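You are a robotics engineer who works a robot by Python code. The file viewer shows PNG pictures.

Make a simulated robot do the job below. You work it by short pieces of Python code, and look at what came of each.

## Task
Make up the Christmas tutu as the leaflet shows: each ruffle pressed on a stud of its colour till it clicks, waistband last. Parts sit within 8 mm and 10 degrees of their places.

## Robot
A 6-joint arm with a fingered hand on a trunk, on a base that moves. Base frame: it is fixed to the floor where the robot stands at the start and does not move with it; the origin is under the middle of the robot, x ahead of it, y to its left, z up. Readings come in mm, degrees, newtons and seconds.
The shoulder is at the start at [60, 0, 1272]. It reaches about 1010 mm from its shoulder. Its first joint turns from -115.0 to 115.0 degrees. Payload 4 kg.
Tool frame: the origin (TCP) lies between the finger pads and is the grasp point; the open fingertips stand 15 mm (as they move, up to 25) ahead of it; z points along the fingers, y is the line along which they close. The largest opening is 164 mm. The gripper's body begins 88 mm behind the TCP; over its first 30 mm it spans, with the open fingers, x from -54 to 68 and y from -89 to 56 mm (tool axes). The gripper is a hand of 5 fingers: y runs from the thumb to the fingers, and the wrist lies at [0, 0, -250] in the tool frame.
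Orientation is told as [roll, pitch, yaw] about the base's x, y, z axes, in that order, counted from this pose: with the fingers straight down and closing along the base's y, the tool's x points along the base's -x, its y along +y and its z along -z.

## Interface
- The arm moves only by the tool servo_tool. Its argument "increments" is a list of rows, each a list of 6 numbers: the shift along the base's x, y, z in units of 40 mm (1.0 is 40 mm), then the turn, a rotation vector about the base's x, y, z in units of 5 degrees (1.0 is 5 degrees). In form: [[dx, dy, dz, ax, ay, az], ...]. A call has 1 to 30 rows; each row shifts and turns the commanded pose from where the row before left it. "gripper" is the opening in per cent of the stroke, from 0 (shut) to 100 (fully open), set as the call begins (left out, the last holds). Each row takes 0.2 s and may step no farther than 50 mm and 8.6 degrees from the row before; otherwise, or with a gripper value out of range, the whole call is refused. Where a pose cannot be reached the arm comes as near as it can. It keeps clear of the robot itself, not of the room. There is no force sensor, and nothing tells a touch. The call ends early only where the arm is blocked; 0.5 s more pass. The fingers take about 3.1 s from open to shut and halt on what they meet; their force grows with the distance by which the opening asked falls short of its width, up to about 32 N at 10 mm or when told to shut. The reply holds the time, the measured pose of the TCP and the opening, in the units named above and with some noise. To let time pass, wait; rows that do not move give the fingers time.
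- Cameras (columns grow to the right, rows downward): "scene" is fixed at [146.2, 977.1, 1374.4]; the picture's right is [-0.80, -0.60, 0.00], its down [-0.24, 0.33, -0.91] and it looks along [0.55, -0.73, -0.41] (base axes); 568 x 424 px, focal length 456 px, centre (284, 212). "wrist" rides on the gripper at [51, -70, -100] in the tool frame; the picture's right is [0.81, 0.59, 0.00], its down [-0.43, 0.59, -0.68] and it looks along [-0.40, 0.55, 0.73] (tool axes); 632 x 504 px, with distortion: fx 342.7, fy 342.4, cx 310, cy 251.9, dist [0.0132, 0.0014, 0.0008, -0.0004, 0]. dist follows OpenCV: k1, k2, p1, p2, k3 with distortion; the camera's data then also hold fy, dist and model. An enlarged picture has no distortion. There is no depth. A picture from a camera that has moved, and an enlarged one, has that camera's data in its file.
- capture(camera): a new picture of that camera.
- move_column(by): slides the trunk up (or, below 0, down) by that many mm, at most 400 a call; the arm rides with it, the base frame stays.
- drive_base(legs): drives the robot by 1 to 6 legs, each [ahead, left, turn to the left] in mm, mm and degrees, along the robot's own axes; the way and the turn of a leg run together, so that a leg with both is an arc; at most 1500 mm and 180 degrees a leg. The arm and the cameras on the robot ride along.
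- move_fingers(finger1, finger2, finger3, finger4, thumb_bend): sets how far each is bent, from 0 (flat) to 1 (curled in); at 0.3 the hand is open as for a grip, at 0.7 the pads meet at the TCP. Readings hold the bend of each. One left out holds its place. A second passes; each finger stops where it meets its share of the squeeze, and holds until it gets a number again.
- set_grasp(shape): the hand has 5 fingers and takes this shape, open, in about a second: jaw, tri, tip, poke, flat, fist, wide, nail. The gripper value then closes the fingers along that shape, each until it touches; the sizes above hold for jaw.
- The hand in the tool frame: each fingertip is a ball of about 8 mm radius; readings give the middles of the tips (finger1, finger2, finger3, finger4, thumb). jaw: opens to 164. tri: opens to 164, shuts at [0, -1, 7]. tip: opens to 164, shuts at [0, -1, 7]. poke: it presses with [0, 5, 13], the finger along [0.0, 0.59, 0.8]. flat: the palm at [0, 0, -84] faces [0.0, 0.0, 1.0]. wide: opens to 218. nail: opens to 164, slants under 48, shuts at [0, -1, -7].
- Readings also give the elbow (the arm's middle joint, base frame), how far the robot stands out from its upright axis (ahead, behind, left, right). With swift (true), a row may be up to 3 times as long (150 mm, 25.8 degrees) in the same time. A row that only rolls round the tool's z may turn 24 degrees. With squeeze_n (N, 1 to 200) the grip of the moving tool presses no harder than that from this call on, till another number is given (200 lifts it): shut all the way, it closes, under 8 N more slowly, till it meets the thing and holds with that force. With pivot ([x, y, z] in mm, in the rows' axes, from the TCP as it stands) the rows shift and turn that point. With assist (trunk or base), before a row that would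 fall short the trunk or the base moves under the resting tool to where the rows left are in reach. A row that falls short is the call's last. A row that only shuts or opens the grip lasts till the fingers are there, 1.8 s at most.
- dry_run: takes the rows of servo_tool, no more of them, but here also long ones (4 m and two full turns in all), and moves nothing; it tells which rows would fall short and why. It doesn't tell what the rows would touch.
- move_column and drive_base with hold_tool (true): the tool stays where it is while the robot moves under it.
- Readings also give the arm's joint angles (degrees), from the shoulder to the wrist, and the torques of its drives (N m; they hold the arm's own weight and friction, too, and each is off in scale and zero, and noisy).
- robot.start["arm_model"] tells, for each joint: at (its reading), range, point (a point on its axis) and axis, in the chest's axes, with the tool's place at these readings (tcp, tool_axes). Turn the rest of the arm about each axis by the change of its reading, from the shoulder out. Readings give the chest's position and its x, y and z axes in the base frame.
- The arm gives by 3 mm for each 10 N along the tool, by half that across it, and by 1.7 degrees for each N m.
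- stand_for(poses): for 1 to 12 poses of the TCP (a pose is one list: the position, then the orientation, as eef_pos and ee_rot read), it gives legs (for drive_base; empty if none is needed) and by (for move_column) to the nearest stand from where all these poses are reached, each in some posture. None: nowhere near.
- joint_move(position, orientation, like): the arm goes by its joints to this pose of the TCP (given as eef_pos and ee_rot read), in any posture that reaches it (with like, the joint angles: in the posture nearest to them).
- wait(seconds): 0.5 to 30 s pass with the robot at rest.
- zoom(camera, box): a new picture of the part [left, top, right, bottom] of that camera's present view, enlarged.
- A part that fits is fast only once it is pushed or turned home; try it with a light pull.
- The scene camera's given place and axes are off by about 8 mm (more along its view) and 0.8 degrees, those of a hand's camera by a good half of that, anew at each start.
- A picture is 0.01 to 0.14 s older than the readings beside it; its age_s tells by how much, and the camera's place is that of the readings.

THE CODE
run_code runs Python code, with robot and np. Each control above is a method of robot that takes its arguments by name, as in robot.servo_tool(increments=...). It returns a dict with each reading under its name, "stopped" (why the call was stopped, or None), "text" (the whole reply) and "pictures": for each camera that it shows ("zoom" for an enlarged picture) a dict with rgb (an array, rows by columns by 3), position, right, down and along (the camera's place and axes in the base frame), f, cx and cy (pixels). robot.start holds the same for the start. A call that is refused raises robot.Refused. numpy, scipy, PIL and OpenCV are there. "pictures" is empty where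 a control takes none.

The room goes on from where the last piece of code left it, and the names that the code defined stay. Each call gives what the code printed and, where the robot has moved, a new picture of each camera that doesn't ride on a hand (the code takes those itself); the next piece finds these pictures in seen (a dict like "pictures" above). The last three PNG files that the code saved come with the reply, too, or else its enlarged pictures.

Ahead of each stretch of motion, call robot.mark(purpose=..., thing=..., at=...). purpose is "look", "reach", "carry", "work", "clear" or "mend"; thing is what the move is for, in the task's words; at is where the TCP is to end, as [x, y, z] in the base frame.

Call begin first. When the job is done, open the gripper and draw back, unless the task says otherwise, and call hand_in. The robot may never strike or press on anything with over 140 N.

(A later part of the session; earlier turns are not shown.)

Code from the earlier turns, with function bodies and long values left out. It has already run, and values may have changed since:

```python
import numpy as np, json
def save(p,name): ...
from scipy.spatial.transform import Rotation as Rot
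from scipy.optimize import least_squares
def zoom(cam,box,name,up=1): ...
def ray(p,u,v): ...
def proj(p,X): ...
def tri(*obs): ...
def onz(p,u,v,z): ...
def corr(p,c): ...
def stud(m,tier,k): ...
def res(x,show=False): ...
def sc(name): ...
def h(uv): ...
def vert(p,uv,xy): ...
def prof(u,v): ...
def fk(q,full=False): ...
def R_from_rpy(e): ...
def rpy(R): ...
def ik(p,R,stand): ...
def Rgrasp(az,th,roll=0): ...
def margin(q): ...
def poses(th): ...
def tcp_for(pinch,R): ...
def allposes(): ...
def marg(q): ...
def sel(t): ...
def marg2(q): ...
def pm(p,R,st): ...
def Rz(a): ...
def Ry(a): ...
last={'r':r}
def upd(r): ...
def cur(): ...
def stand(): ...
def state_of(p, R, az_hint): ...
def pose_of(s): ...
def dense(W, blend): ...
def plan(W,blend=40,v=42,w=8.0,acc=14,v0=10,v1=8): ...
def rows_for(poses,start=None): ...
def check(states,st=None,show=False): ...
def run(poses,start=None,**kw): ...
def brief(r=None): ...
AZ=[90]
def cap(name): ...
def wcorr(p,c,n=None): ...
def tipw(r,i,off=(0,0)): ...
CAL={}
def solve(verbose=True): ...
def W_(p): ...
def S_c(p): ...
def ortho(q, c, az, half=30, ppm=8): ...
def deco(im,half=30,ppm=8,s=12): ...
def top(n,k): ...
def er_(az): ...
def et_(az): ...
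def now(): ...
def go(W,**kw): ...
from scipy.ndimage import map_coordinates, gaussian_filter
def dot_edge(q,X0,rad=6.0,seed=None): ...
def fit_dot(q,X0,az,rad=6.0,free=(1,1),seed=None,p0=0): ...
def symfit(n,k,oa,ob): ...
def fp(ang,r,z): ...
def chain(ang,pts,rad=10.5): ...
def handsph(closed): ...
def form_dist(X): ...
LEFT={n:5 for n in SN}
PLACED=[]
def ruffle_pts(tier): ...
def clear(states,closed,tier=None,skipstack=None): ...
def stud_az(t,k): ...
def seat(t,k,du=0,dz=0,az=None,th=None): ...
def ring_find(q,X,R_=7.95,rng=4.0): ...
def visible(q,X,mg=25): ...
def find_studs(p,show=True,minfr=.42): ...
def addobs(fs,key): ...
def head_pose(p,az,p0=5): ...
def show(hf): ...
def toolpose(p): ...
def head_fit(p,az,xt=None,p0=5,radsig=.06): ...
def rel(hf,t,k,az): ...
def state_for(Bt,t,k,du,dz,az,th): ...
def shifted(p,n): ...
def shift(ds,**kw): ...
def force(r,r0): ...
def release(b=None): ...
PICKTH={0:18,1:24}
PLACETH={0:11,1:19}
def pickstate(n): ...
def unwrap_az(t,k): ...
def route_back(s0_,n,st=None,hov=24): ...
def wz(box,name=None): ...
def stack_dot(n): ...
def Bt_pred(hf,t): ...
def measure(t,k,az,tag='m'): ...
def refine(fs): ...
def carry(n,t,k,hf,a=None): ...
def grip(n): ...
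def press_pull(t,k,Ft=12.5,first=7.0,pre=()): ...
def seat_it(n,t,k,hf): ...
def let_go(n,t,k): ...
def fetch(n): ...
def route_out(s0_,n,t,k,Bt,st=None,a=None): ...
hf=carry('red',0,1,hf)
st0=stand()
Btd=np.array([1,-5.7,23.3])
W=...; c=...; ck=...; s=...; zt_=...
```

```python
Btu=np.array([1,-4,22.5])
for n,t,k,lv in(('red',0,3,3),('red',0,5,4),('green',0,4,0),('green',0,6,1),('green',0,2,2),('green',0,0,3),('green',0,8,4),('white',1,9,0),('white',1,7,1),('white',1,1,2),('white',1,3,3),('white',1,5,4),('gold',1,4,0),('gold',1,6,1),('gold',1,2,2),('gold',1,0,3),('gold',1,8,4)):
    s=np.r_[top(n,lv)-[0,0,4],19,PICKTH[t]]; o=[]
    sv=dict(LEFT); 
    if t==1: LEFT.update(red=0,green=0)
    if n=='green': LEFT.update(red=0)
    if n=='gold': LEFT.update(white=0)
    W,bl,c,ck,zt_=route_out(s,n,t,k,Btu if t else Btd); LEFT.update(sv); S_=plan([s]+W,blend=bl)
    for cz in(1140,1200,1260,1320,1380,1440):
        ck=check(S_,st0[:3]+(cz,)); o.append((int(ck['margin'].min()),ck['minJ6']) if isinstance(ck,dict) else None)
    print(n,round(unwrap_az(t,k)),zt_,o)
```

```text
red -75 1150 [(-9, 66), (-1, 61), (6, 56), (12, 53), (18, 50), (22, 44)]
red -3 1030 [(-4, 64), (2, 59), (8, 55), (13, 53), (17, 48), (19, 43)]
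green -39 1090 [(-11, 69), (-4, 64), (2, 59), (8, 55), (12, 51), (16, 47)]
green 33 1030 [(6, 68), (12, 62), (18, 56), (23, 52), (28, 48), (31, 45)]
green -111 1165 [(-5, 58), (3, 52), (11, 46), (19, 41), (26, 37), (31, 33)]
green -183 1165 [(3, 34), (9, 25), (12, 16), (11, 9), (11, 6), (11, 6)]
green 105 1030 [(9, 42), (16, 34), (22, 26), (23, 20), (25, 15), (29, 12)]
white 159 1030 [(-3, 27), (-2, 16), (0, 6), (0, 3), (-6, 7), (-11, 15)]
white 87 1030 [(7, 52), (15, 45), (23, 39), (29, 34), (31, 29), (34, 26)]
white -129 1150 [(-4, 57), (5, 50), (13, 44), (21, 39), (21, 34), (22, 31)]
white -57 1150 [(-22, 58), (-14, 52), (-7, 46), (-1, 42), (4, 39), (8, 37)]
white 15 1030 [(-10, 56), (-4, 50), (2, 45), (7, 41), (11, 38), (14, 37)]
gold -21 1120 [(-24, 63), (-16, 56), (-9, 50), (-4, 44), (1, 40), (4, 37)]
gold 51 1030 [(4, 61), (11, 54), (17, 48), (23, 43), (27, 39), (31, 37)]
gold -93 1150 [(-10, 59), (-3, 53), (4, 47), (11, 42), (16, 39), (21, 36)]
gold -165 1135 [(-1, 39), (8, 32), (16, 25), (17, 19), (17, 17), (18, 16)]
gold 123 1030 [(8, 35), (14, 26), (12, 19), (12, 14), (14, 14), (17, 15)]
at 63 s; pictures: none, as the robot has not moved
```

```python
def route_free(s0_,n,st=None,hov=24):
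    g=pickstate(n); a=s0_[3]
    for zt_ in range(1010,1220,15):
        W=[np.r_[s0_[:2]*.85+g[:2]*.15,max(zt_,s0_[2]),a*.85+19*.15,s0_[4]],np.r_[(s0_[:2]+g[:2])/2,max(zt_,(s0_[2]+1000)/2),(a+19)/2,(s0_[4]+g[4])/2],np.r_[g[:2],max(g[2]+75,min(zt_,1060)-30),19,g[4]],g+[0,0,hov,0,0]]
        W[0][:2]=s0_[:2] if zt_>s0_[2]+10 else W[0][:2]
        bl=[40,55,55]; D=plan([s0_]+W,blend=bl,v=15,w=3); c=clear(D,False,None,n)
        if c['hand-form'][0]>=15 and c['stack'][0]>=20: break
    return W,bl,c,check(plan([s0_]+W,blend=bl),st),zt_
def fetch_free(n):
    W,bl,c,ck,zt_=route_free(now(),n); print(' back',zt_,c,ck)
    assert isinstance(ck,dict) and ck['margin'].min()>=2 and c['hand-form'][0]>=12
    robot.mark(purpose='reach',thing=n+' ruffle',at=[float(v) for v in pose_of(pickstate(n))[0]])
    go(W,blend=bl)
def press_pull(t,k,Ft=12.5,first=7.0,pre=()):
    az=AZ[0]; r0=last['free']
    shift(list(pre)+[[0,0,-first/2]]*2); tot=first; F=force(last['r'],r0); print(' press F',F)
    while F[2]<Ft-2 and tot<13:
        d=float(np.clip((Ft-F[2])/2.2,1,3.5)); shift([[0,0,-d]]); tot+=d; F=force(last['r'],r0); print(' more',round(d,1),F)
    h2=measure(t,k,az)
    if h2['rel'][2]>2.5 or np.hypot(*h2['rel'][:2])>2.2: print(' NOT SEATED'); return False,h2
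    up=min(F[2]/2.5,7.5)+4.3
    shift([[0,0,up/2]]*2); F2=force(last['r'],r0); print(' pull',round(up,1),F2); h3=measure(t,k,az)
    if F2[2]>-2 and h3['rel'][2]-h2['rel'][2]<1.2:
        shift([[0,0,1.6]]); F2=force(last['r'],r0); print(' pull more',F2); h3=measure(t,k,az)
    ok=h3['rel'][2]-h2['rel'][2]<1.3 and h3['rel'][2]<2 and F2[2]<-2
    print(' fast' if ok else ' DOUBTFUL'); return ok,h3
print(route_free(now()+[0,0,125,0,0],'red',st=st0[:3]+(1325,)))
let_go('red',0,1)
upd(robot.move_column(by=125)); brief()
fetch_free('red'); hf=grip('red')
hf=carry('red',0,3,hf)
```

```text
([array([ 654.2,  136. , 1082.8, -121.8,   11.1]), array([ 677.1,  331. , 1041.4,  -63.9,   14.6]), array([709.9, 609.5, 980. ,  19. ,  18. ]), array([709.9, 609.5, 886.9,  19. ,  18. ])], [40, 55, 55], {'hand-form': (20, 9), 'part-form': (999, 0), 'stack': (34, 60)}, {'margin': array([ 69.,  40.,  24., 144.,  24.,  84.]), 'minJ6': 36, 'step': array([4., 6., 5., 2., 2., 5.]), 'n': 26}, 1010)
  rel u,t,z [-0.3  0.1  0.2] pitch 1.0 roll 0.4 dot in tool [ 1.  -5.6 10.9] refs sss noise [ 0.3  0.7 -0.3] err 0.03
t 66.0 tcp [ 638.4   48.3 1090.7] state [ 644.9   52.5 1085.1 -146.7   11.2] q [ 43.7  24.2 117.8  18.4  36.8  88.4] chest [ 203.1  338.4 1324.6]
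 tips [27.1, -8.9, 6.1] [-27.0, -9.3, 6.9] bend [0.6, 0.76, 0.75, 0.6, 1.0] tq [0.07, -16.99, -7.16, 0.16, 0.26, 0.11]
 back 1010 {'hand-form': (22, 9), 'part-form': (999, 0), 'stack': (34, 60)} {'margin': array([ 69.,  40.,  24., 145.,  24.,  85.]), 'minJ6': 37, 'step': array([4., 5., 5., 2., 2., 5.]), 'n': 26}
pick red 3 dot-model [0.1 0.3 0.7] err 0.02
 pinch rel dot [ 2.4 -1.6 -5.2]
 tips [ 17.7  -5.   11.6 -18.1  -5.3  12. ] dot in tool [  1.  -10.1   6. ] pitch -0.4
 route 1150 {'hand-form': (47, 57), 'part-form': (30, 36), 'stack': (19, 3)} {'margin': array([ 73.,  44.,  42., 156.,  12., 139.]), 'minJ6': 52, 'step': array([5., 7., 6., 1., 4., 3.]), 'n': 26}
 arrived off [-1.2  0.9  0.9  0.3  0.3]
  rel u,t,z [ 3.5 -2.4 11.7] pitch 2.9 roll 0.1 dot in tool [ 1.  -7.6  7.2] refs sss noise [-1.9 -0.5  0.7] err 0.02
at 81 s; pictures: scene, g.png, ma.png, mb.png
```

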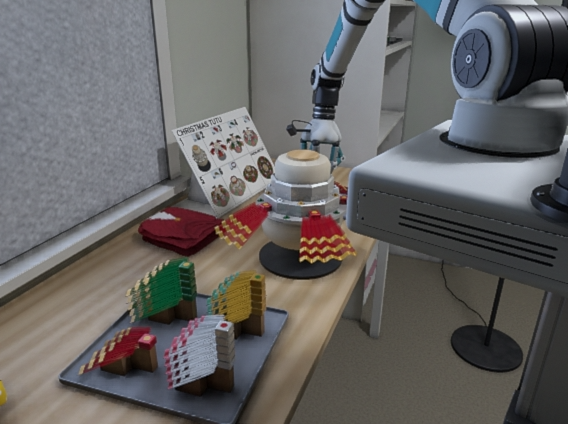

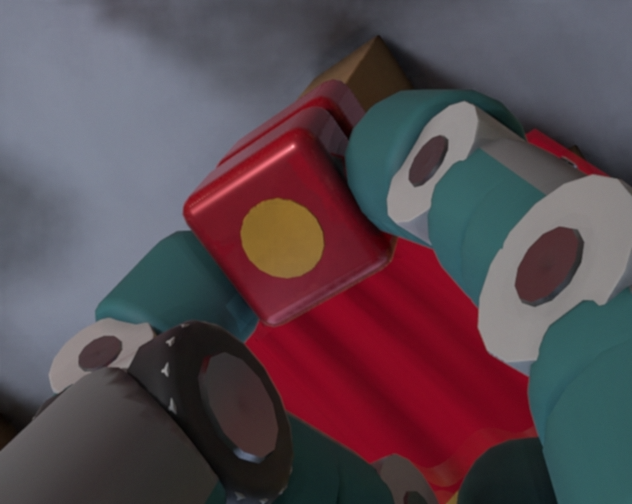

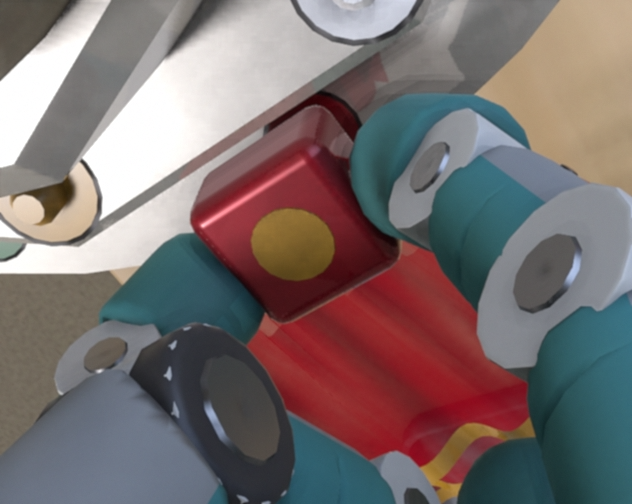

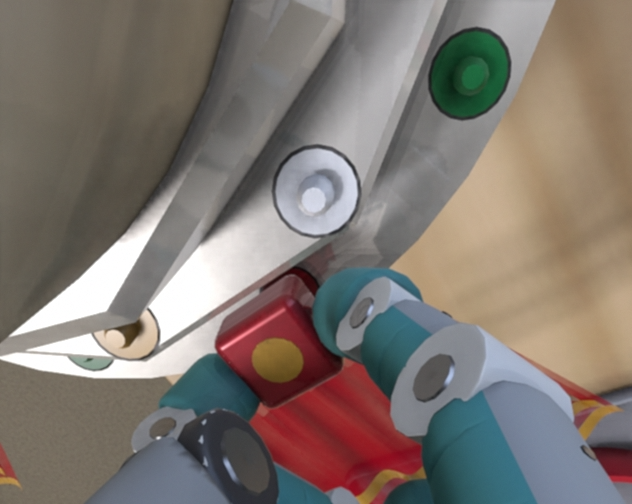

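```python
def keep(hf,key): addobs([f for f in hf['fs'] if f[1][0]=='s'],key)
keep(hf,'q285')
ok,h3=seat_it('red',0,3,hf)
if ok:
    let_go('red',0,3); fetch('red'); hf=grip('red'); hf=carry('red',0,5,hf)
```

```text
press F [-2.5 -0.  13.5]
  rel u,t,z [ 0.1 -0.2 -0.3] pitch 0.5 roll 0.1 dot in tool [ 0.6 -8.6  7.2] refs sss noise [-0.9  0.6  1.3] err 0.02
 pull 9.7 [-0.   0.5 -3.3]
  rel u,t,z [ 0.2 -0.2 -0.4] pitch 0.1 roll 0.2 dot in tool [ 0.4 -7.5  8.7] refs sss noise [-2.7  0.2  0.2] err 0.02
 fast
  rel u,t,z [ 0.1 -0.1 -0.1] pitch 0.4 roll 0.3 dot in tool [ 0.7 -7.6  9.8] refs sss noise [-1.5  0.2  0.6] err 0.02
 back 1085 {'hand-form': (25, 10), 'part-form': (999, 0), 'stack': (34, 54)} {'margin': array([ 74.,  53.,  45., 156.,  16., 140.]), 'minJ6': 53, 'step': array([5., 5., 5., 0., 4., 3.]), 'n': 24}
pick red 4 dot-model [-0.9  1.2 -0.3] err 0.02
 pinch rel dot [ 2.1 -3.9 -4. ]
 tips [ 18.   -5.6  11.5 -18.6  -4.9  10.9] dot in tool [ 1.2 -8.3  6.6] pitch -0.6
 route 1210 {'hand-form': (44, 57), 'part-form': (31, 57), 'stack': (13, 4)} {'margin': array([ 83.,  47.,  49., 160.,  -0., 155.]), 'minJ6': 52, 'step': array([4., 6., 7., 1., 4., 2.]), 'n': 26}
Traceback (most recent call last):
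  File "code53", line 6, in <module>
    let_go('red',0,3); fetch('red'); hf=grip('red'); hf=carry('red',0,5,hf)
                                                        ~~~~~^^^^^^^^^^^^^^
  File "code45", line 4, in carry
    assert isinstance(ck,dict) and ck['margin'].min()>=2
           ^^^^^^^^^^^^^^^^^^^^^^^^^^^^^^^^^^^^^^^^^^^^^
AssertionError
at 93 s; pictures: scene, ma.png, mb.png, g.png
```

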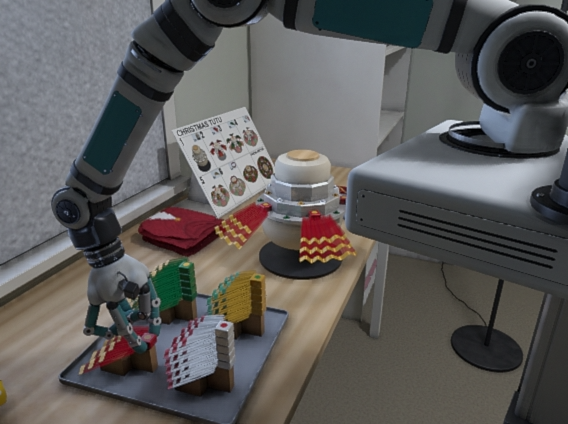

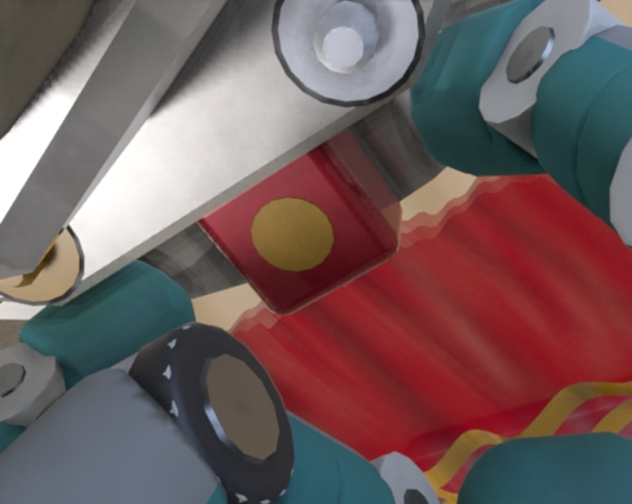

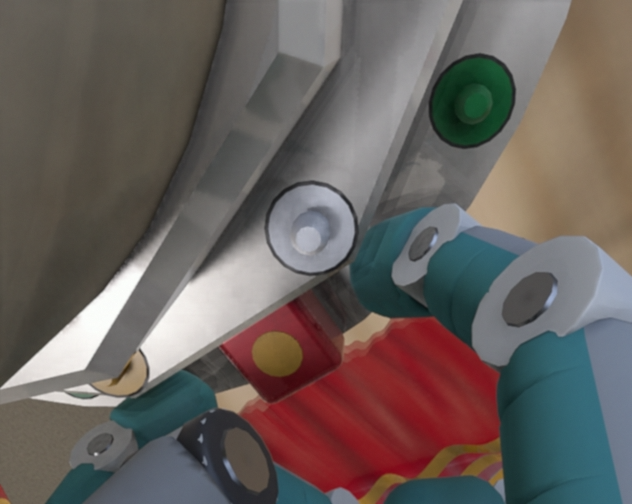

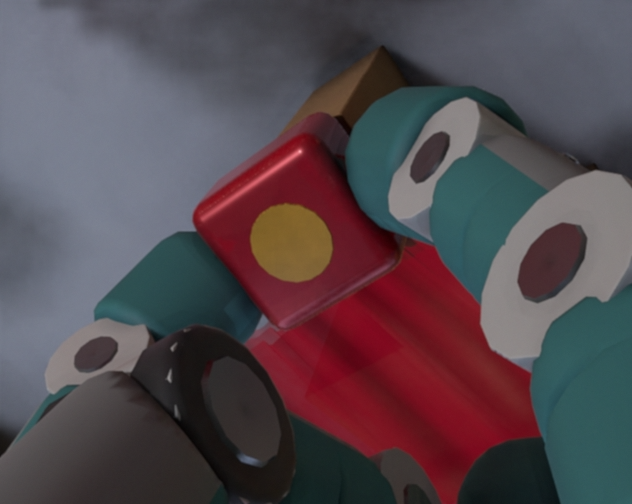

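```python
def route_out(s0_,n,t,k,Bt,st=None,a=None):
    a=unwrap_az(t,k) if a is None else a; th=PLACETH[t]
    hv=state_for(Bt,t,k,3.5,12,a,th); pre=state_for(Bt,t,k,10,42,a,th); up=np.r_[s0_[:2],max(s0_[2]+45,945),19,PICKTH[t]]
    for zt_ in range(1030,1220,15):
        W=[up,np.r_[s0_[:2]+[0,-30],min(zt_,1060),19,th+1],np.r_[state_for(Bt,t,k,26,0,a,th)[:2],max(zt_-(20 if zt_>1100 else 0),pre[2]+30),a,th],pre,hv]
        if zt_>1075: W.insert(2,np.r_[(W[1][:2]+W[2][:2])/2,zt_,(a+19)/2,th])
        bl=[20]+[55]*(len(W)-3)+[15]
        S_=plan([s0_]+W,blend=bl,v0=6,v1=5); D=plan([s0_]+W,blend=bl,v=15,w=3)
        far=[s for s in D if np.linalg.norm(s[:3]-hv[:3])>65 and np.linalg.norm(s[:3]-s0_[:3])>30]; c=clear(far,True,t,n)
        if c['hand-form'][0]>=15 and c['part-form'][0]>=22 and c['stack'][0]>=12: break
    return W,bl,c,check(S_,st),zt_
hf=carry('red',0,5,hf)
```

```text
route 1030 {'hand-form': (37, 38), 'part-form': (35, 40), 'stack': (20, 4)} {'margin': array([ 83.,  60.,  49., 160.,  13., 156.]), 'minJ6': 51, 'step': array([4., 7., 7., 1., 4., 2.]), 'n': 21}
 arrived off [-1.   3.1  2.5  0.5  0.3]
  rel u,t,z [ 2.4  1.1 13.3] pitch 2.4 roll -0.7 dot in tool [ 1.5 -6.3  7.7] refs sss noise [-1.3 -0.7  0. ] err 0.02
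at 98 s; pictures: scene, ma.png, mb.png
```

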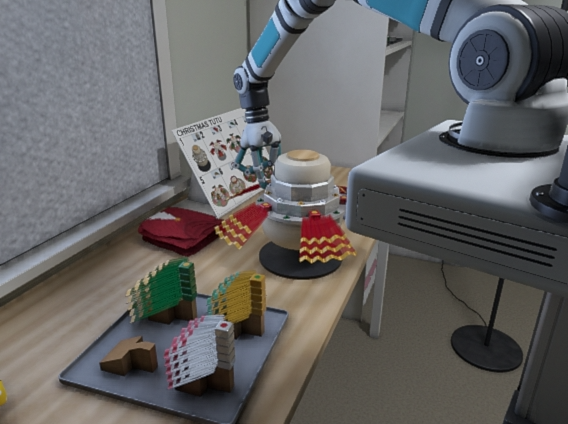

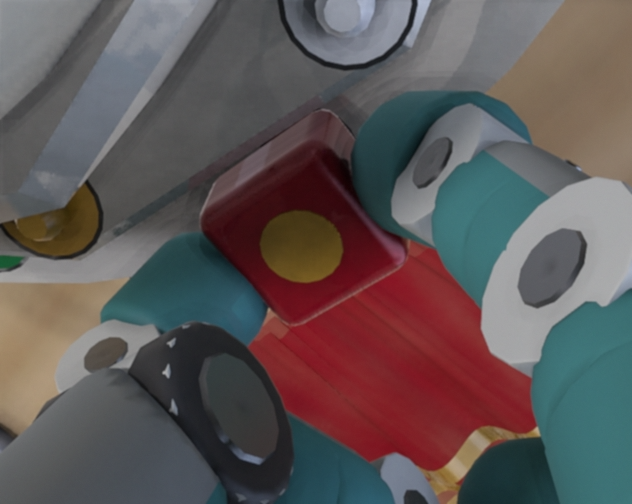

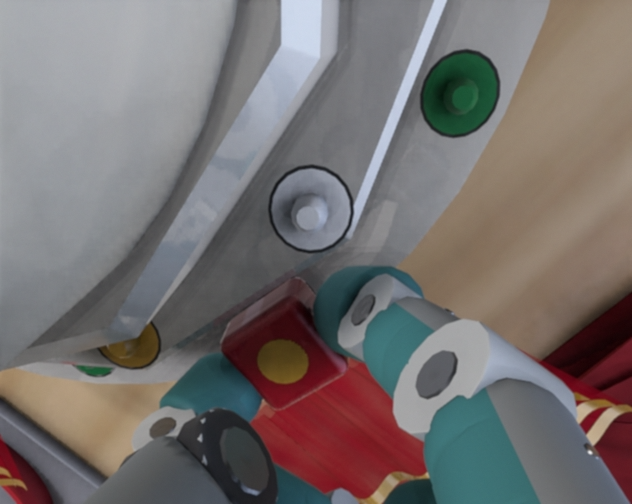

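```python
keep(hf,'q357')
ok,h3=seat_it('red',0,5,hf)
if ok:
    let_go('red',0,5); solve(False); print(CAL['m'],CAL['cw'].round(2),CAL['xy'],CAL['zt']); fetch('green'); hf=grip('green'); hf=carry('green',0,4,hf)
```

```text
press F [-0.2  1.8 13.2]
  rel u,t,z [-0.4  0.4  1.2] pitch 0.6 roll -0.2 dot in tool [ 2.2 -8.3  5.6] refs sss noise [-0.4 -0.9  0.9] err 0.02
 pull 9.6 [-0.4  1.7 -2. ]
  rel u,t,z [-0.5  0.4  1.2] pitch 0.7 roll -0.1 dot in tool [ 2.4 -7.   7.6] refs sss noise [-1.4 -1.   0.2] err 0.02
 fast
  rel u,t,z [-0.5  0.1  1.1] pitch 1.1 roll -0.8 dot in tool [ 2.6 -6.6  8.9] refs sss noise [-1.2 -1.   0.8] err 0.02
[731.  108.8 103.8 938.9  85.9 969.4 177.2] [ 0.9 -3.3  2.7 -0.1 -0.6 -0.2] {'red': array([707.9, 608.7]), 'white': array([566.5, 558.2]), 'green': array([758.8, 465.5]), 'gold': array([617., 415.])} 914.4696583898486
 back 1010 {'hand-form': (26, 3), 'part-form': (999, 0), 'stack': (80, 26)} {'margin': array([ 91.,  70.,  60., 160.,  15., 156.]), 'minJ6': 55, 'step': array([4., 3., 6., 1., 2., 2.]), 'n': 14}
pick green 0 dot-model [-0.7  0.3  0. ] err 0.02
 pinch rel dot [ 2.4 -1.5 -4.2]
 tips [ 17.2  -5.2  12.  -17.5  -6.1  11.7] dot in tool [  0.9 -10.2   6.7] pitch -0.6
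 route 1090 {'hand-form': (40, 26), 'part-form': (27, 29), 'stack': (72, 0)} {'margin': array([ 82.,  57.,  51., 162.,   8., 164.]), 'minJ6': 54, 'step': array([5., 6., 8., 0., 4., 2.]), 'n': 20}
 arrived off [-0.7  1.1 -1.   0.1 -0.3]
  rel u,t,z [ 2.8 -1.7 10.9] pitch 1.3 roll 1.3 dot in tool [ 0.2 -8.7  7.9] refs shh noise [ 0.2 -1.  -0.3] err 0.02
at 113 s; pictures: scene, g.png, ma.png, mb.png
```

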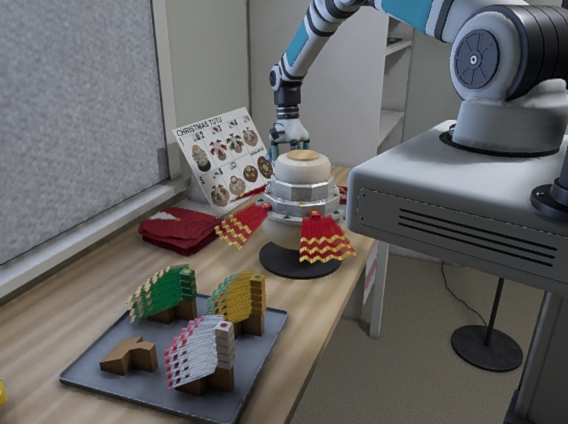

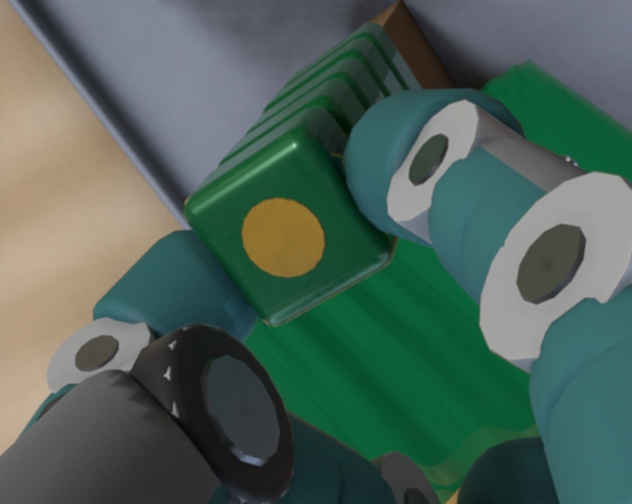

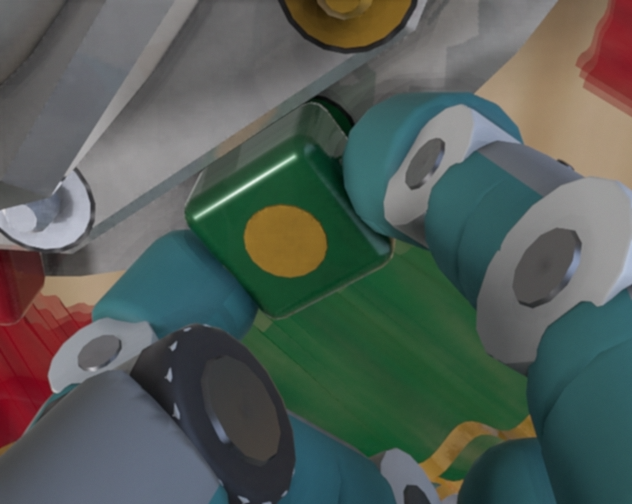

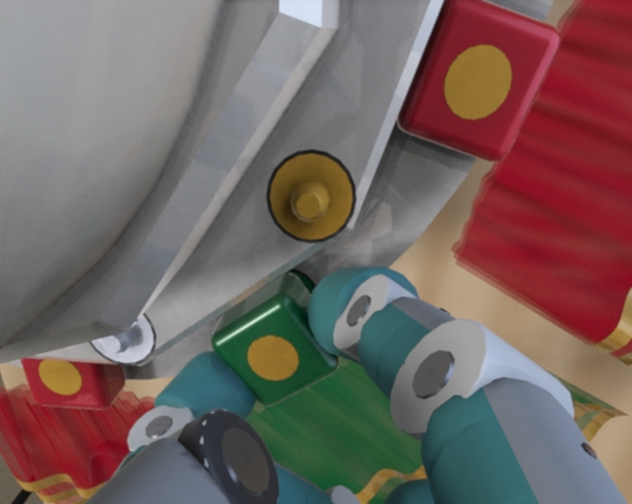

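```python
ok,h3=seat_it('green',0,4,hf)
if ok:
    let_go('green',0,4); fetch('green'); hf=grip('green'); hf=carry('green',0,6,hf)
```

```text
press F [-2.1 -0.6 13.1]
  rel u,t,z [-0.   0.4  0.5] pitch -0.2 roll 0.3 dot in tool [  0.4 -10.4   6.7] refs sh noise [ 0.3 -0.3 -0.1] err 0.02
 pull 9.5 [-0.7  0.4 -1.9]
  rel u,t,z [0.1 0.3 0.2] pitch -0.3 roll 0.3 dot in tool [ 0.4 -9.5  8.5] refs sh noise [-0.5 -0.3  0.2] err 0.02
 pull more [-0.8  0.  -4.8]
  rel u,t,z [-0.1  0.4  1. ] pitch -0.4 roll 0.4 dot in tool [ 0.2 -9.3  9.3] refs sh noise [-0.3 -1.  -0.4] err 0.02
 fast
  rel u,t,z [-41.8  51.5 117.3] pitch 5.5 roll -0.0 dot in tool [ 51.9 -69.9 -95.6] refs sh noise [-1.1  0.1 -0.1] err 0.00
Traceback (most recent call last):
  File "code56", line 4, in <module>
    let_go('green',0,4); fetch('green'); hf=grip('green'); hf=carry('green',0,6,hf)
    ~~~~~~^^^^^^^^^^^^^
  File "code48", line 24, in let_go
    assert abs(hf['rel']).max()<2.2 and abs(hf['pitch'])<3
           ^^^^^^^^^^^^^^^^^^^^^^^^^^^^^^^^^^^^^^^^^^^^^^^
AssertionError
at 117 s; pictures: scene, ma.png, mb.png
```

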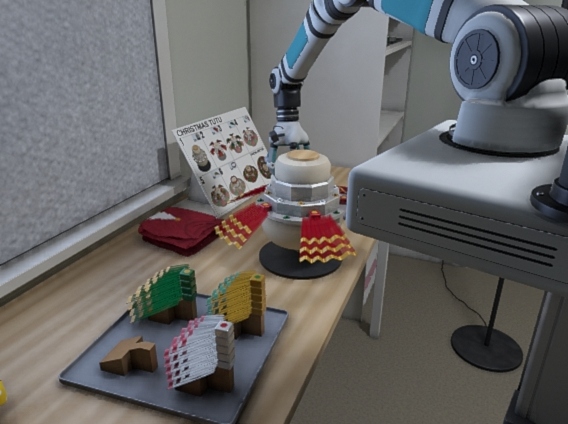

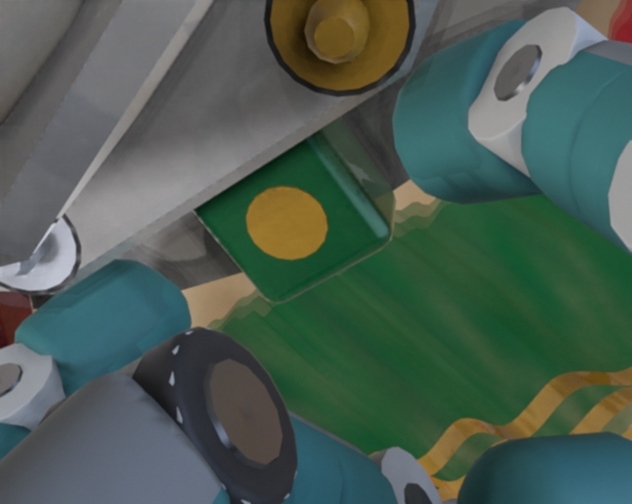

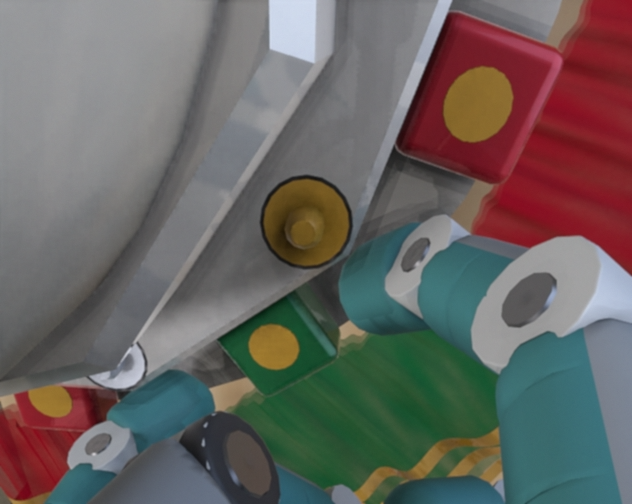

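```python
def head_fit(p,az,xt=None,p0=3,radsig=.06):
    q=W_(p); p_,R_=toolpose(p); o=q['position']; best=None
    def nrm(x): return Rot.from_rotvec(np.radians(x[3]*et_(az)+x[4]*er_(az))).apply([0,0,1.])
    for sd in([.8,-8,7.5],[.8,-9.5,11],[.8,-5,6],[.8,-12,8],[-2,-8,8],[3.5,-8,8]):
        try:
            X0=p_+R_@sd; pts=dot_edge(q,X0); D=np.array([ray(q,*u)[1] for u in pts])
            def res(x):
                n=nrm(x); t=((x[:3]-o)@n)/(D@n); Y=o+D*t[:,None]
                return np.r_[(np.linalg.norm(Y-x[:3],axis=1)-x[5])/.06,(x[3]-p0)/20,x[4]/1.,(x[5]-6.04)/radsig]
            x=least_squares(res,np.r_[X0,p0,0,6],loss='soft_l1').x
            hf=dict(dot=x[:3],pitch=x[3],roll=x[4],rad=x[5],n=nrm(x),tool=R_.T@(x[:3]-p_),err=float(np.median(abs(res(x)[:-3]))*.06))
            if len(pts)>70 and hf['err']<.07 and np.linalg.norm(hf['tool']-[1,-8,8])<14: return hf
        except Exception as ex: pass
    raise RuntimeError('dot not found')
hf=measure(0,4,AZ[0]); print(PLACED)
assert abs(hf['rel']).max()<2.2
fetch('green'); hf=grip('green'); hf=carry('green',0,6,hf)
```

```text
rel u,t,z [-0.   0.3  0.7] pitch -0.3 roll 0.2 dot in tool [ 0.5 -9.  11.7] refs shh noise [-1.1  0.2  0.1] err 0.02
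[(0, 9), (0, 7), (0, 1), (0, 3), (0, 5), (0, 4)]
 back 1085 {'hand-form': (33, 11), 'part-form': (999, 0), 'stack': (64, 40)} {'margin': array([ 83.,  61.,  57., 162.,   9., 163.]), 'minJ6': 55, 'step': array([4., 5., 6., 0., 4., 2.]), 'n': 19}
pick green 1 dot-model [0.7 0.5 1.2] err 0.02
 pinch rel dot [ 1.6 -1.3 -5. ]
 tips [ 18.5  -4.8  12.7 -18.6  -4.8  12.3] dot in tool [  1.  -10.1   5.6] pitch -0.6
 route 1030 {'hand-form': (59, 23), 'part-form': (51, 23), 'stack': (55, 0)} {'margin': array([ 97.,  62.,  53., 154.,  24., 132.]), 'minJ6': 52, 'step': array([4., 6., 5., 1., 3., 5.]), 'n': 15}
 arrived off [ 1.5 -0.4  0.1  0.2 -0.2]
  rel u,t,z [ 5.2 -2.4 11.4] pitch 0.7 roll 0.1 dot in tool [ 1.1 -8.2  6.5] refs ssh noise [ 0.7 -1.3  0.5] err 0.02
at 128 s; pictures: scene, g.png, ma.png, mb.png
```

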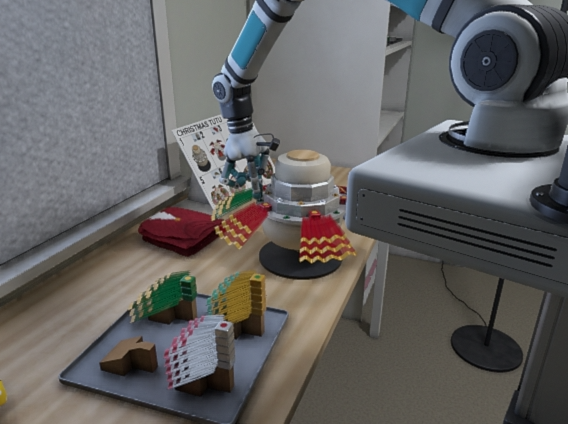

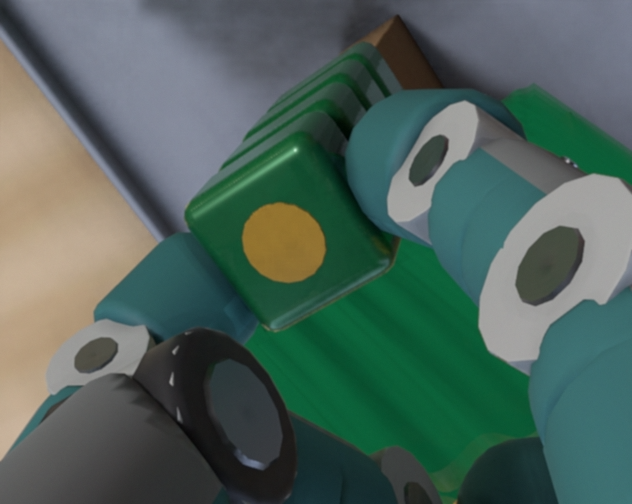

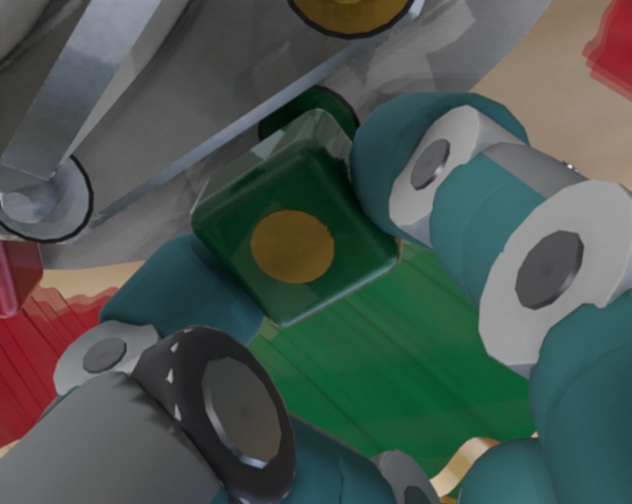

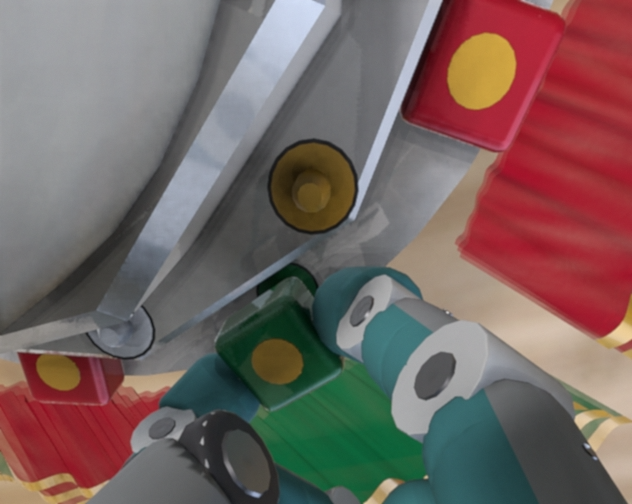

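```python
def press_pull(t,k,Ft=12.5,first=7.0,pre=()):
    az=AZ[0]; r0=last['free']
    shift(list(pre)+[[0,0,-first/2]]*2); tot=first; F=force(last['r'],r0); print(' press F',F)
    while F[2]<Ft-2 and tot<13:
        d=float(np.clip((Ft-F[2])/2.2,1,3.5)); shift([[0,0,-d]]); tot+=d; F=force(last['r'],r0); print(' more',round(d,1),F)
    h2=measure(t,k,az)
    if h2['rel'][2]>2.5 or np.hypot(*h2['rel'][:2])>2.2: print(' NOT SEATED'); return False,h2
    up=min(F[2]/2.5,7.5)+4.9
    shift([[0,0,up/2]]*2); F2=force(last['r'],r0); print(' pull',round(up,1),F2); h3=measure(t,k,az)
    if F2[2]>-2 and h3['rel'][2]-h2['rel'][2]<1.2:
        shift([[0,0,1.6]]); F2=force(last['r'],r0); print(' pull more',F2); h3=measure(t,k,az)
    ok=h3['rel'][2]-h2['rel'][2]<1.3 and h3['rel'][2]<2.3 and F2[2]<-2
    print(' fast' if ok else ' DOUBTFUL'); return ok,h3
ok,h3=seat_it('green',0,6,hf)
if ok:
    let_go('green',0,6); fetch('green'); hf=grip('green'); hf=carry('green',0,2,hf)
```

```text
press F [-1.2  1.3 20.1]
  rel u,t,z [-0.3  0.1  0.6] pitch 0.4 roll 0.1 dot in tool [ 1.  -8.8  6.3] refs ssh noise [0.1 1.6 1.5] err 0.02
 pull 12.4 [ 0.4  0.6 -5.3]
  rel u,t,z [-0.4  0.4  1.1] pitch 0.7 roll 0.1 dot in tool [ 1.  -7.3  8.4] refs sh noise [ 0.9 -0.7 -0.3] err 0.02
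 fast
  rel u,t,z [-0.4  0.3  0.8] pitch 0.7 roll 0.0 dot in tool [ 0.9 -7.  10.9] refs sh noise [ 1.  -0.2  0.3] err 0.02
 back 1010 {'hand-form': (50, 0), 'part-form': (999, 0), 'stack': (48, 23)} {'margin': array([ 97.,  69.,  60., 154.,  24., 132.]), 'minJ6': 51, 'step': array([4., 4., 3., 2., 3., 5.]), 'n': 13}
pick green 2 dot-model [-0.3  0.3  2. ] err 0.02
 pinch rel dot [ 2.3 -1.8 -5.4]
 tips [ 17.6  -4.6  11.4 -16.9  -5.1  11.3] dot in tool [  1.5 -10.4   5.1] pitch -0.5
 route 1165 {'hand-form': (46, 59), 'part-form': (29, 28), 'stack': (39, 0)} {'margin': array([ 67.,  43.,  44., 148.,  19., 114.]), 'minJ6': 41, 'step': array([4., 6., 4., 1., 4., 5.]), 'n': 28}
 arrived off [-1.7  1.  -1.   0.1 -0.3]
  rel u,t,z [ 5.2 -2.8  9.7] pitch -0.7 roll 1.0 dot in tool [ 0.6 -8.   6.9] refs sshh noise [ 0.1  1.4 -1.3] err 0.04
at 144 s; pictures: scene, g.png, ma.png, mb.png
```

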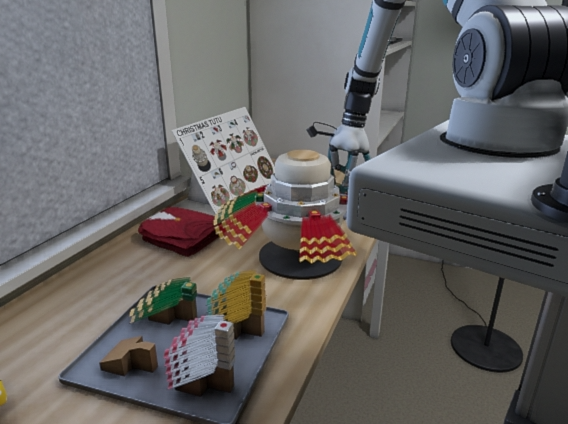

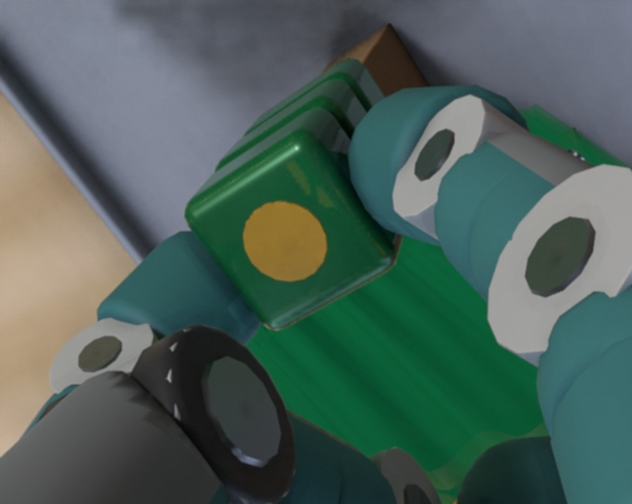

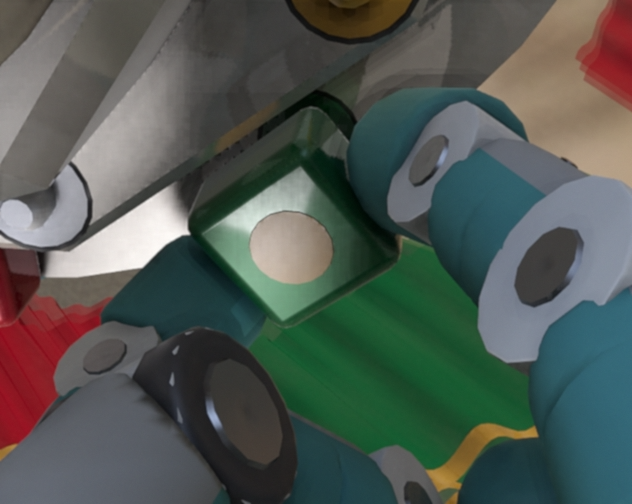

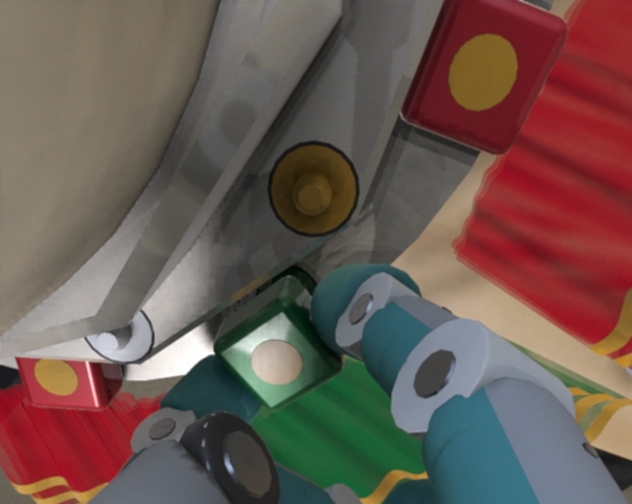

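```python
press_pull.__defaults__=(12.5,6.5,())
def fetch_col(n,by):
    g=pickstate(n); s0_=now(); W,bl,c,ck,zt_=route_back(s0_,n)
    W=W[:-2]+[g+[0,0,26-by,0,0]+np.r_[0,-40,20,0,0],g+[0,0,26-by,0,0]]
    D=plan([s0_]+W,blend=bl,v=15,w=3); c=clear([s for s in D if np.linalg.norm(s[:3]-s0_[:3])>60],False,None,n); ck=check(plan([s0_]+W,blend=bl)); print(' back',zt_,c,ck)
    assert ck['margin'].min()>=2 and c['hand-form'][0]>=12
    robot.mark(purpose='reach',thing=n+' ruffle',at=[float(v) for v in pose_of(g)[0]])
    go(W,blend=bl); upd(robot.move_column(by=by)); print(' hover off',now()-g)
ok,h3=seat_it('green',0,2,hf)
if ok:
    let_go('green',0,2); fetch_col('green',-120); hf=grip('green'); hf=carry('green',0,8,hf)
```

```text
press F [-3.1  0.4 16.5]
Traceback (most recent call last):
  File "code48", line 20, in seat_it
    return press_pull(t,k,pre=[lat*.6-[0,0,d1*.5],lat*.4-[0,0,d1*.5],[0,0,-d2*.25],[0,0,-d2*.35],[0,0,-d2*.4]])
  File "code58", line 7, in press_pull
    h2=measure(t,k,az)
  File "code44", line 47, in measure
    n=refine(fs); a=shifted(a,n); hf=head_fit(a,az)
                                     ~~~~~~~~^^^^^^
  File "code57", line 15, in head_fit
    raise RuntimeError('dot not found')
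RuntimeError: dot not found
at 145 s; pictures: scene, ma.png, mb.png
```

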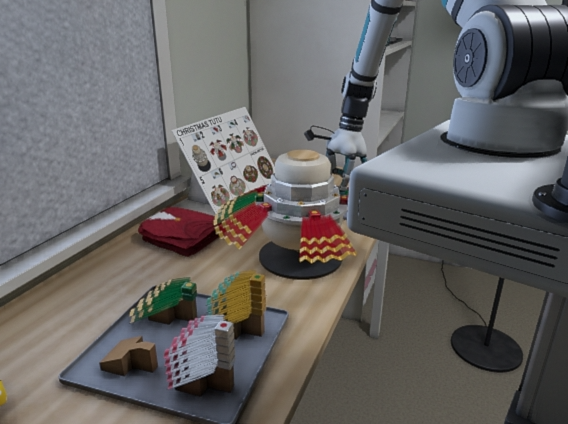

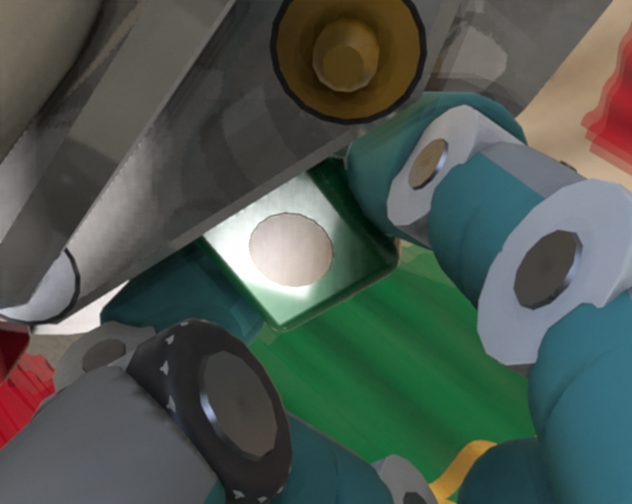

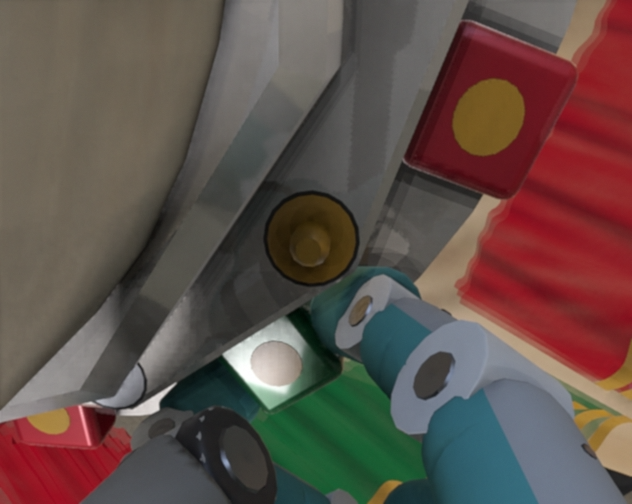

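```python
def dot_edge2(q,X0,rad=6.0):
    img=gaussian_filter(q['rgb'].astype(float),(.9,.9,0)); gy,gx=np.gradient(img,axis=(0,1)); G_=np.sqrt((gx**2+gy**2).sum(-1)); Gs=gaussian_filter(np.minimum(G_,8),1.2)
    A=np.linspace(0,2*np.pi,90,endpoint=False); E=proj(q,X0+rad*np.c_[np.cos(A),np.sin(A),0*A]); c=E.mean(0); best=(-1,)
    for sc_ in(.96,1,1.04):
        for dx in range(-30,31,2):
            for dy in range(-30,31,2):
                U=c+(E-c)*sc_+[dx,dy]; s=map_coordinates(Gs,[U[:,1],U[:,0]],order=1).mean()
                if s>best[0]: best=(s,U)
    U=best[1]; c=U.mean(0); pts=[]; t=np.arange(-4,4.01,.25)
    for u in U:
        d=(u-c)/np.linalg.norm(u-c); Q=u+np.outer(t,d); g=map_coordinates(G_,[Q[:,1],Q[:,0]],order=1); w_=np.clip(g-g.max()*.5,0,None); pts.append(u+d*(w_@t)/w_.sum())
    return np.array(pts)
def head_fit(p,az,xt=None,p0=3,radsig=.06):
    q=W_(p); p_,R_=toolpose(p); o=q['position']
    def nrm(x): return Rot.from_rotvec(np.radians(x[3]*et_(az)+x[4]*er_(az))).apply([0,0,1.])
    for fn,sd in[(dot_edge,s) for s in([.8,-8,7.5],[.8,-9.5,11],[.8,-5,6],[.8,-12,8],[-2,-8,8],[3.5,-8,8])]+[(dot_edge2,[.8,-8,7.5])]:
        try:
            X0=p_+R_@sd; pts=fn(q,X0); D=np.array([ray(q,*u)[1] for u in pts])
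            def res(x):
                n=nrm(x); t=((x[:3]-o)@n)/(D@n); Y=o+D*t[:,None]
                return np.r_[(np.linalg.norm(Y-x[:3],axis=1)-x[5])/.06,(x[3]-p0)/20,x[4]/1.,(x[5]-6.04)/radsig]
            x=least_squares(res,np.r_[X0,p0,0,6],loss='soft_l1').x
            hf=dict(dot=x[:3],pitch=x[3],roll=x[4],rad=x[5],n=nrm(x),tool=R_.T@(x[:3]-p_),err=float(np.median(abs(res(x)[:-3]))*.06))
            if len(pts)>70 and hf['err']<(.07 if fn is dot_edge else .12) and np.linalg.norm(hf['tool']-[1,-8,8])<14: return hf
        except Exception as ex: pass
    raise RuntimeError('dot not found')
def pull_test(t,k):
    az=AZ[0]; r0=last['free']; F=force(last['r'],r0); h2=measure(t,k,az)
    up=min(F[2]/2.5,7.5)+4.9
    shift([[0,0,up/2]]*2); F2=force(last['r'],r0); print(' pull',round(up,1),F2); h3=measure(t,k,az); return F2,h2,h3
F2,h2,h3=pull_test(0,2)
```

```text
rel u,t,z [-0.2  0.4  0.7] pitch -0.8 roll -0.2 dot in tool [ 0.9 -8.4  5.7] refs sh noise [-0.8  0.9  0.2] err 0.03
 pull 11.5 [-0.4 -0.3 -5.7]
  rel u,t,z [-0.1  0.5  1.4] pitch -0.9 roll 0.1 dot in tool [ 0.7 -7.4  8.2] refs sh noise [-0.6  1.  -0.3] err 0.04
at 146 s; pictures: scene, ma.png, mb.png
```

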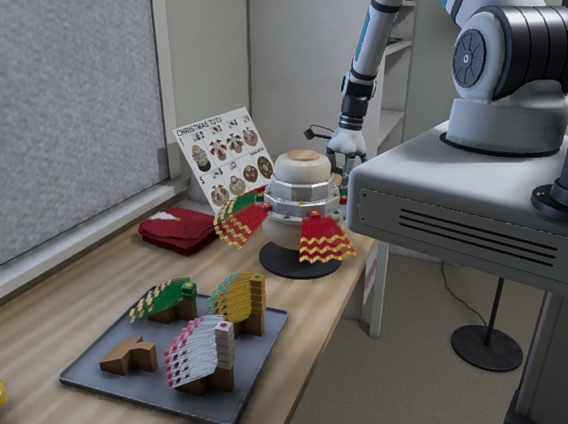

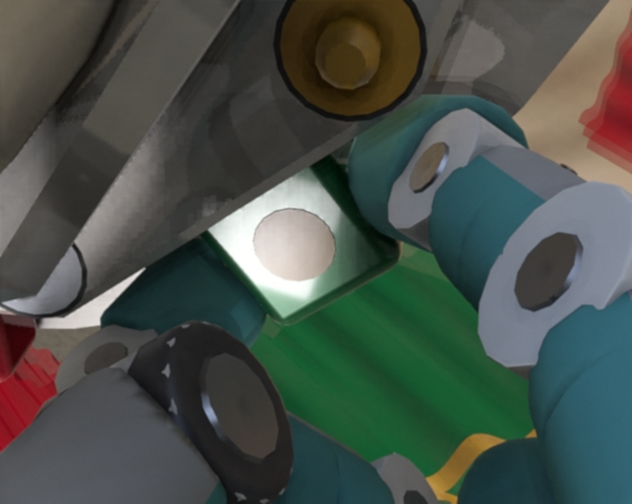

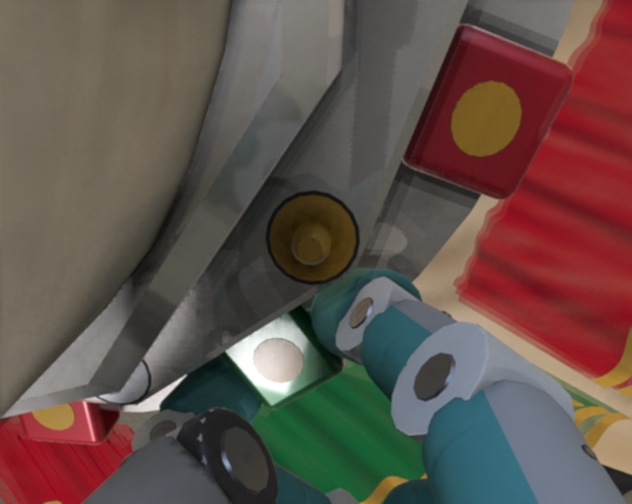

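```python
shift([[0,0,1.8],[0,0,1.8]]); print(force(last['r'],last['free'])); h4=measure(0,2,AZ[0]); brief()
```

```text
[ 0.2 -0.6 -4.9]
  rel u,t,z [-0.1  0.7  0.9] pitch -1.0 roll 0.6 dot in tool [ 0.9 -6.6 12.9] refs sh noise [1.1 0.6 0. ] err 0.04
t 146.5 tcp [690.7   3.2 968.2] state [ 693.5   10.4  962.5 -110.8   10.7] q [42.8 49.4 95.7 15.9 39.6 55.4] chest [ 204.9  337.3 1325.2]
 tips [17.7, -4.7, 13.0] [-17.1, -4.3, 12.1] bend [0.62, 0.76, 0.75, 0.62, 1.0] tq [-0.26, -25.4, -7.35, 0.42, 0.61, 0.08]
at 147 s; pictures: scene, ma.png, mb.png
```

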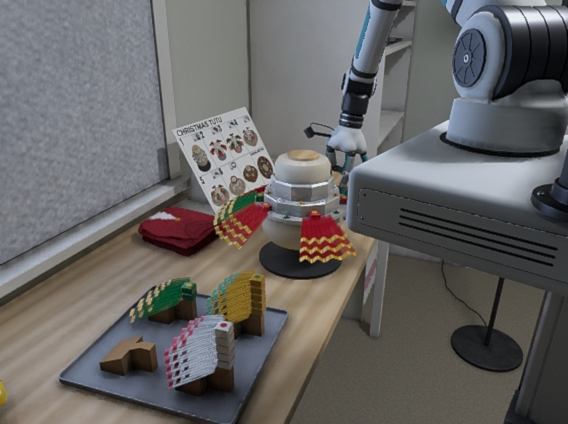

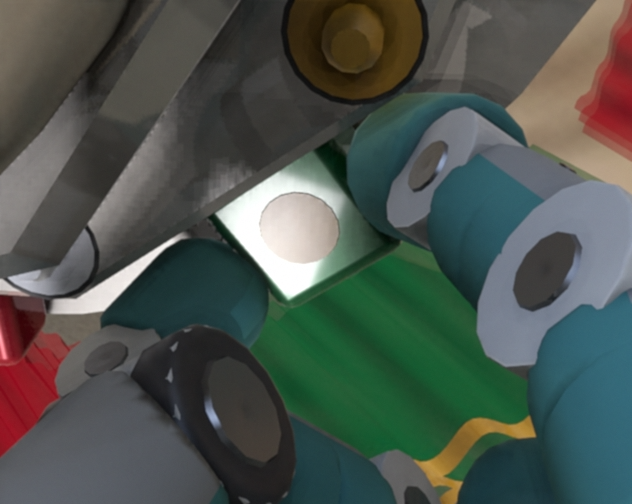

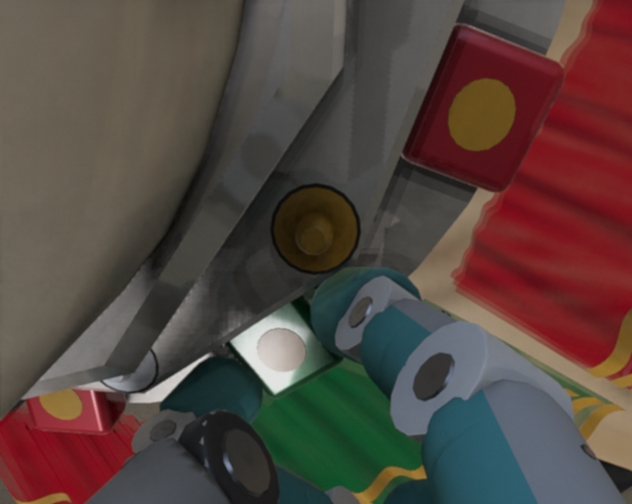

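```python
def let_go(n,t,k):
    robot.mark(purpose='clear',thing=n+' ruffle',at=[float(v) for v in cur()[0]+[0,0,30]])
    release(); PLACED.append((t,k%10))
    try:
        hf=measure(t,k,AZ[0])
    except RuntimeError: print('  (dot not found after release)'); return
    assert abs(hf['rel']).max()<2.5 and abs(hf['pitch'])<3
let_go('green',0,2); fetch_col('green',-120); hf=grip('green'); hf=carry('green',0,8,hf)
```

```text
rel u,t,z [0.1 0.3 0.8] pitch -1.6 roll -0.2 dot in tool [ 1.1 -5.8 14.5] refs ssh noise [-0.9  1.1  0.5] err 0.04
 back 1085 {'hand-form': (26, 9), 'part-form': (999, 0), 'stack': (154, 49)} {'margin': array([ 68.,  51.,  44., 149.,  20., 115.]), 'minJ6': 41, 'step': array([4., 4., 3., 1., 4., 5.]), 'n': 23}
 hover off [ 1.1 -0.8 25.5 -0.3  0.5]
pick green 3 dot-model [ 0.6 -0.4  2.2] err 0.02
 pinch rel dot [ 2.4 -0.9 -5.3]
 tips [ 18.1  -5.2  11.4 -18.   -4.9  12.2] dot in tool [  1.1 -10.3   5.7] pitch -0.5
 route 1030 {'hand-form': (66, 35), 'part-form': (55, 35), 'stack': (26, 0)} {'margin': array([ 97.,  32.,  24., 145.,  15.,  72.]), 'minJ6': 33, 'step': array([ 3.,  6.,  4.,  2.,  4., 10.]), 'n': 19}
 arrived off [-1.5 -1.7  0.   0.1 -0.2]
  rel u,t,z [ 4.2  0.7 10.5] pitch 0.3 roll -0.8 dot in tool [ 0.8 -8.   6.9] refs ssh noise [ 2.2 -0.2  0.5] err 0.02
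at 162 s; pictures: scene, g.png, ma.png, mb.png
```

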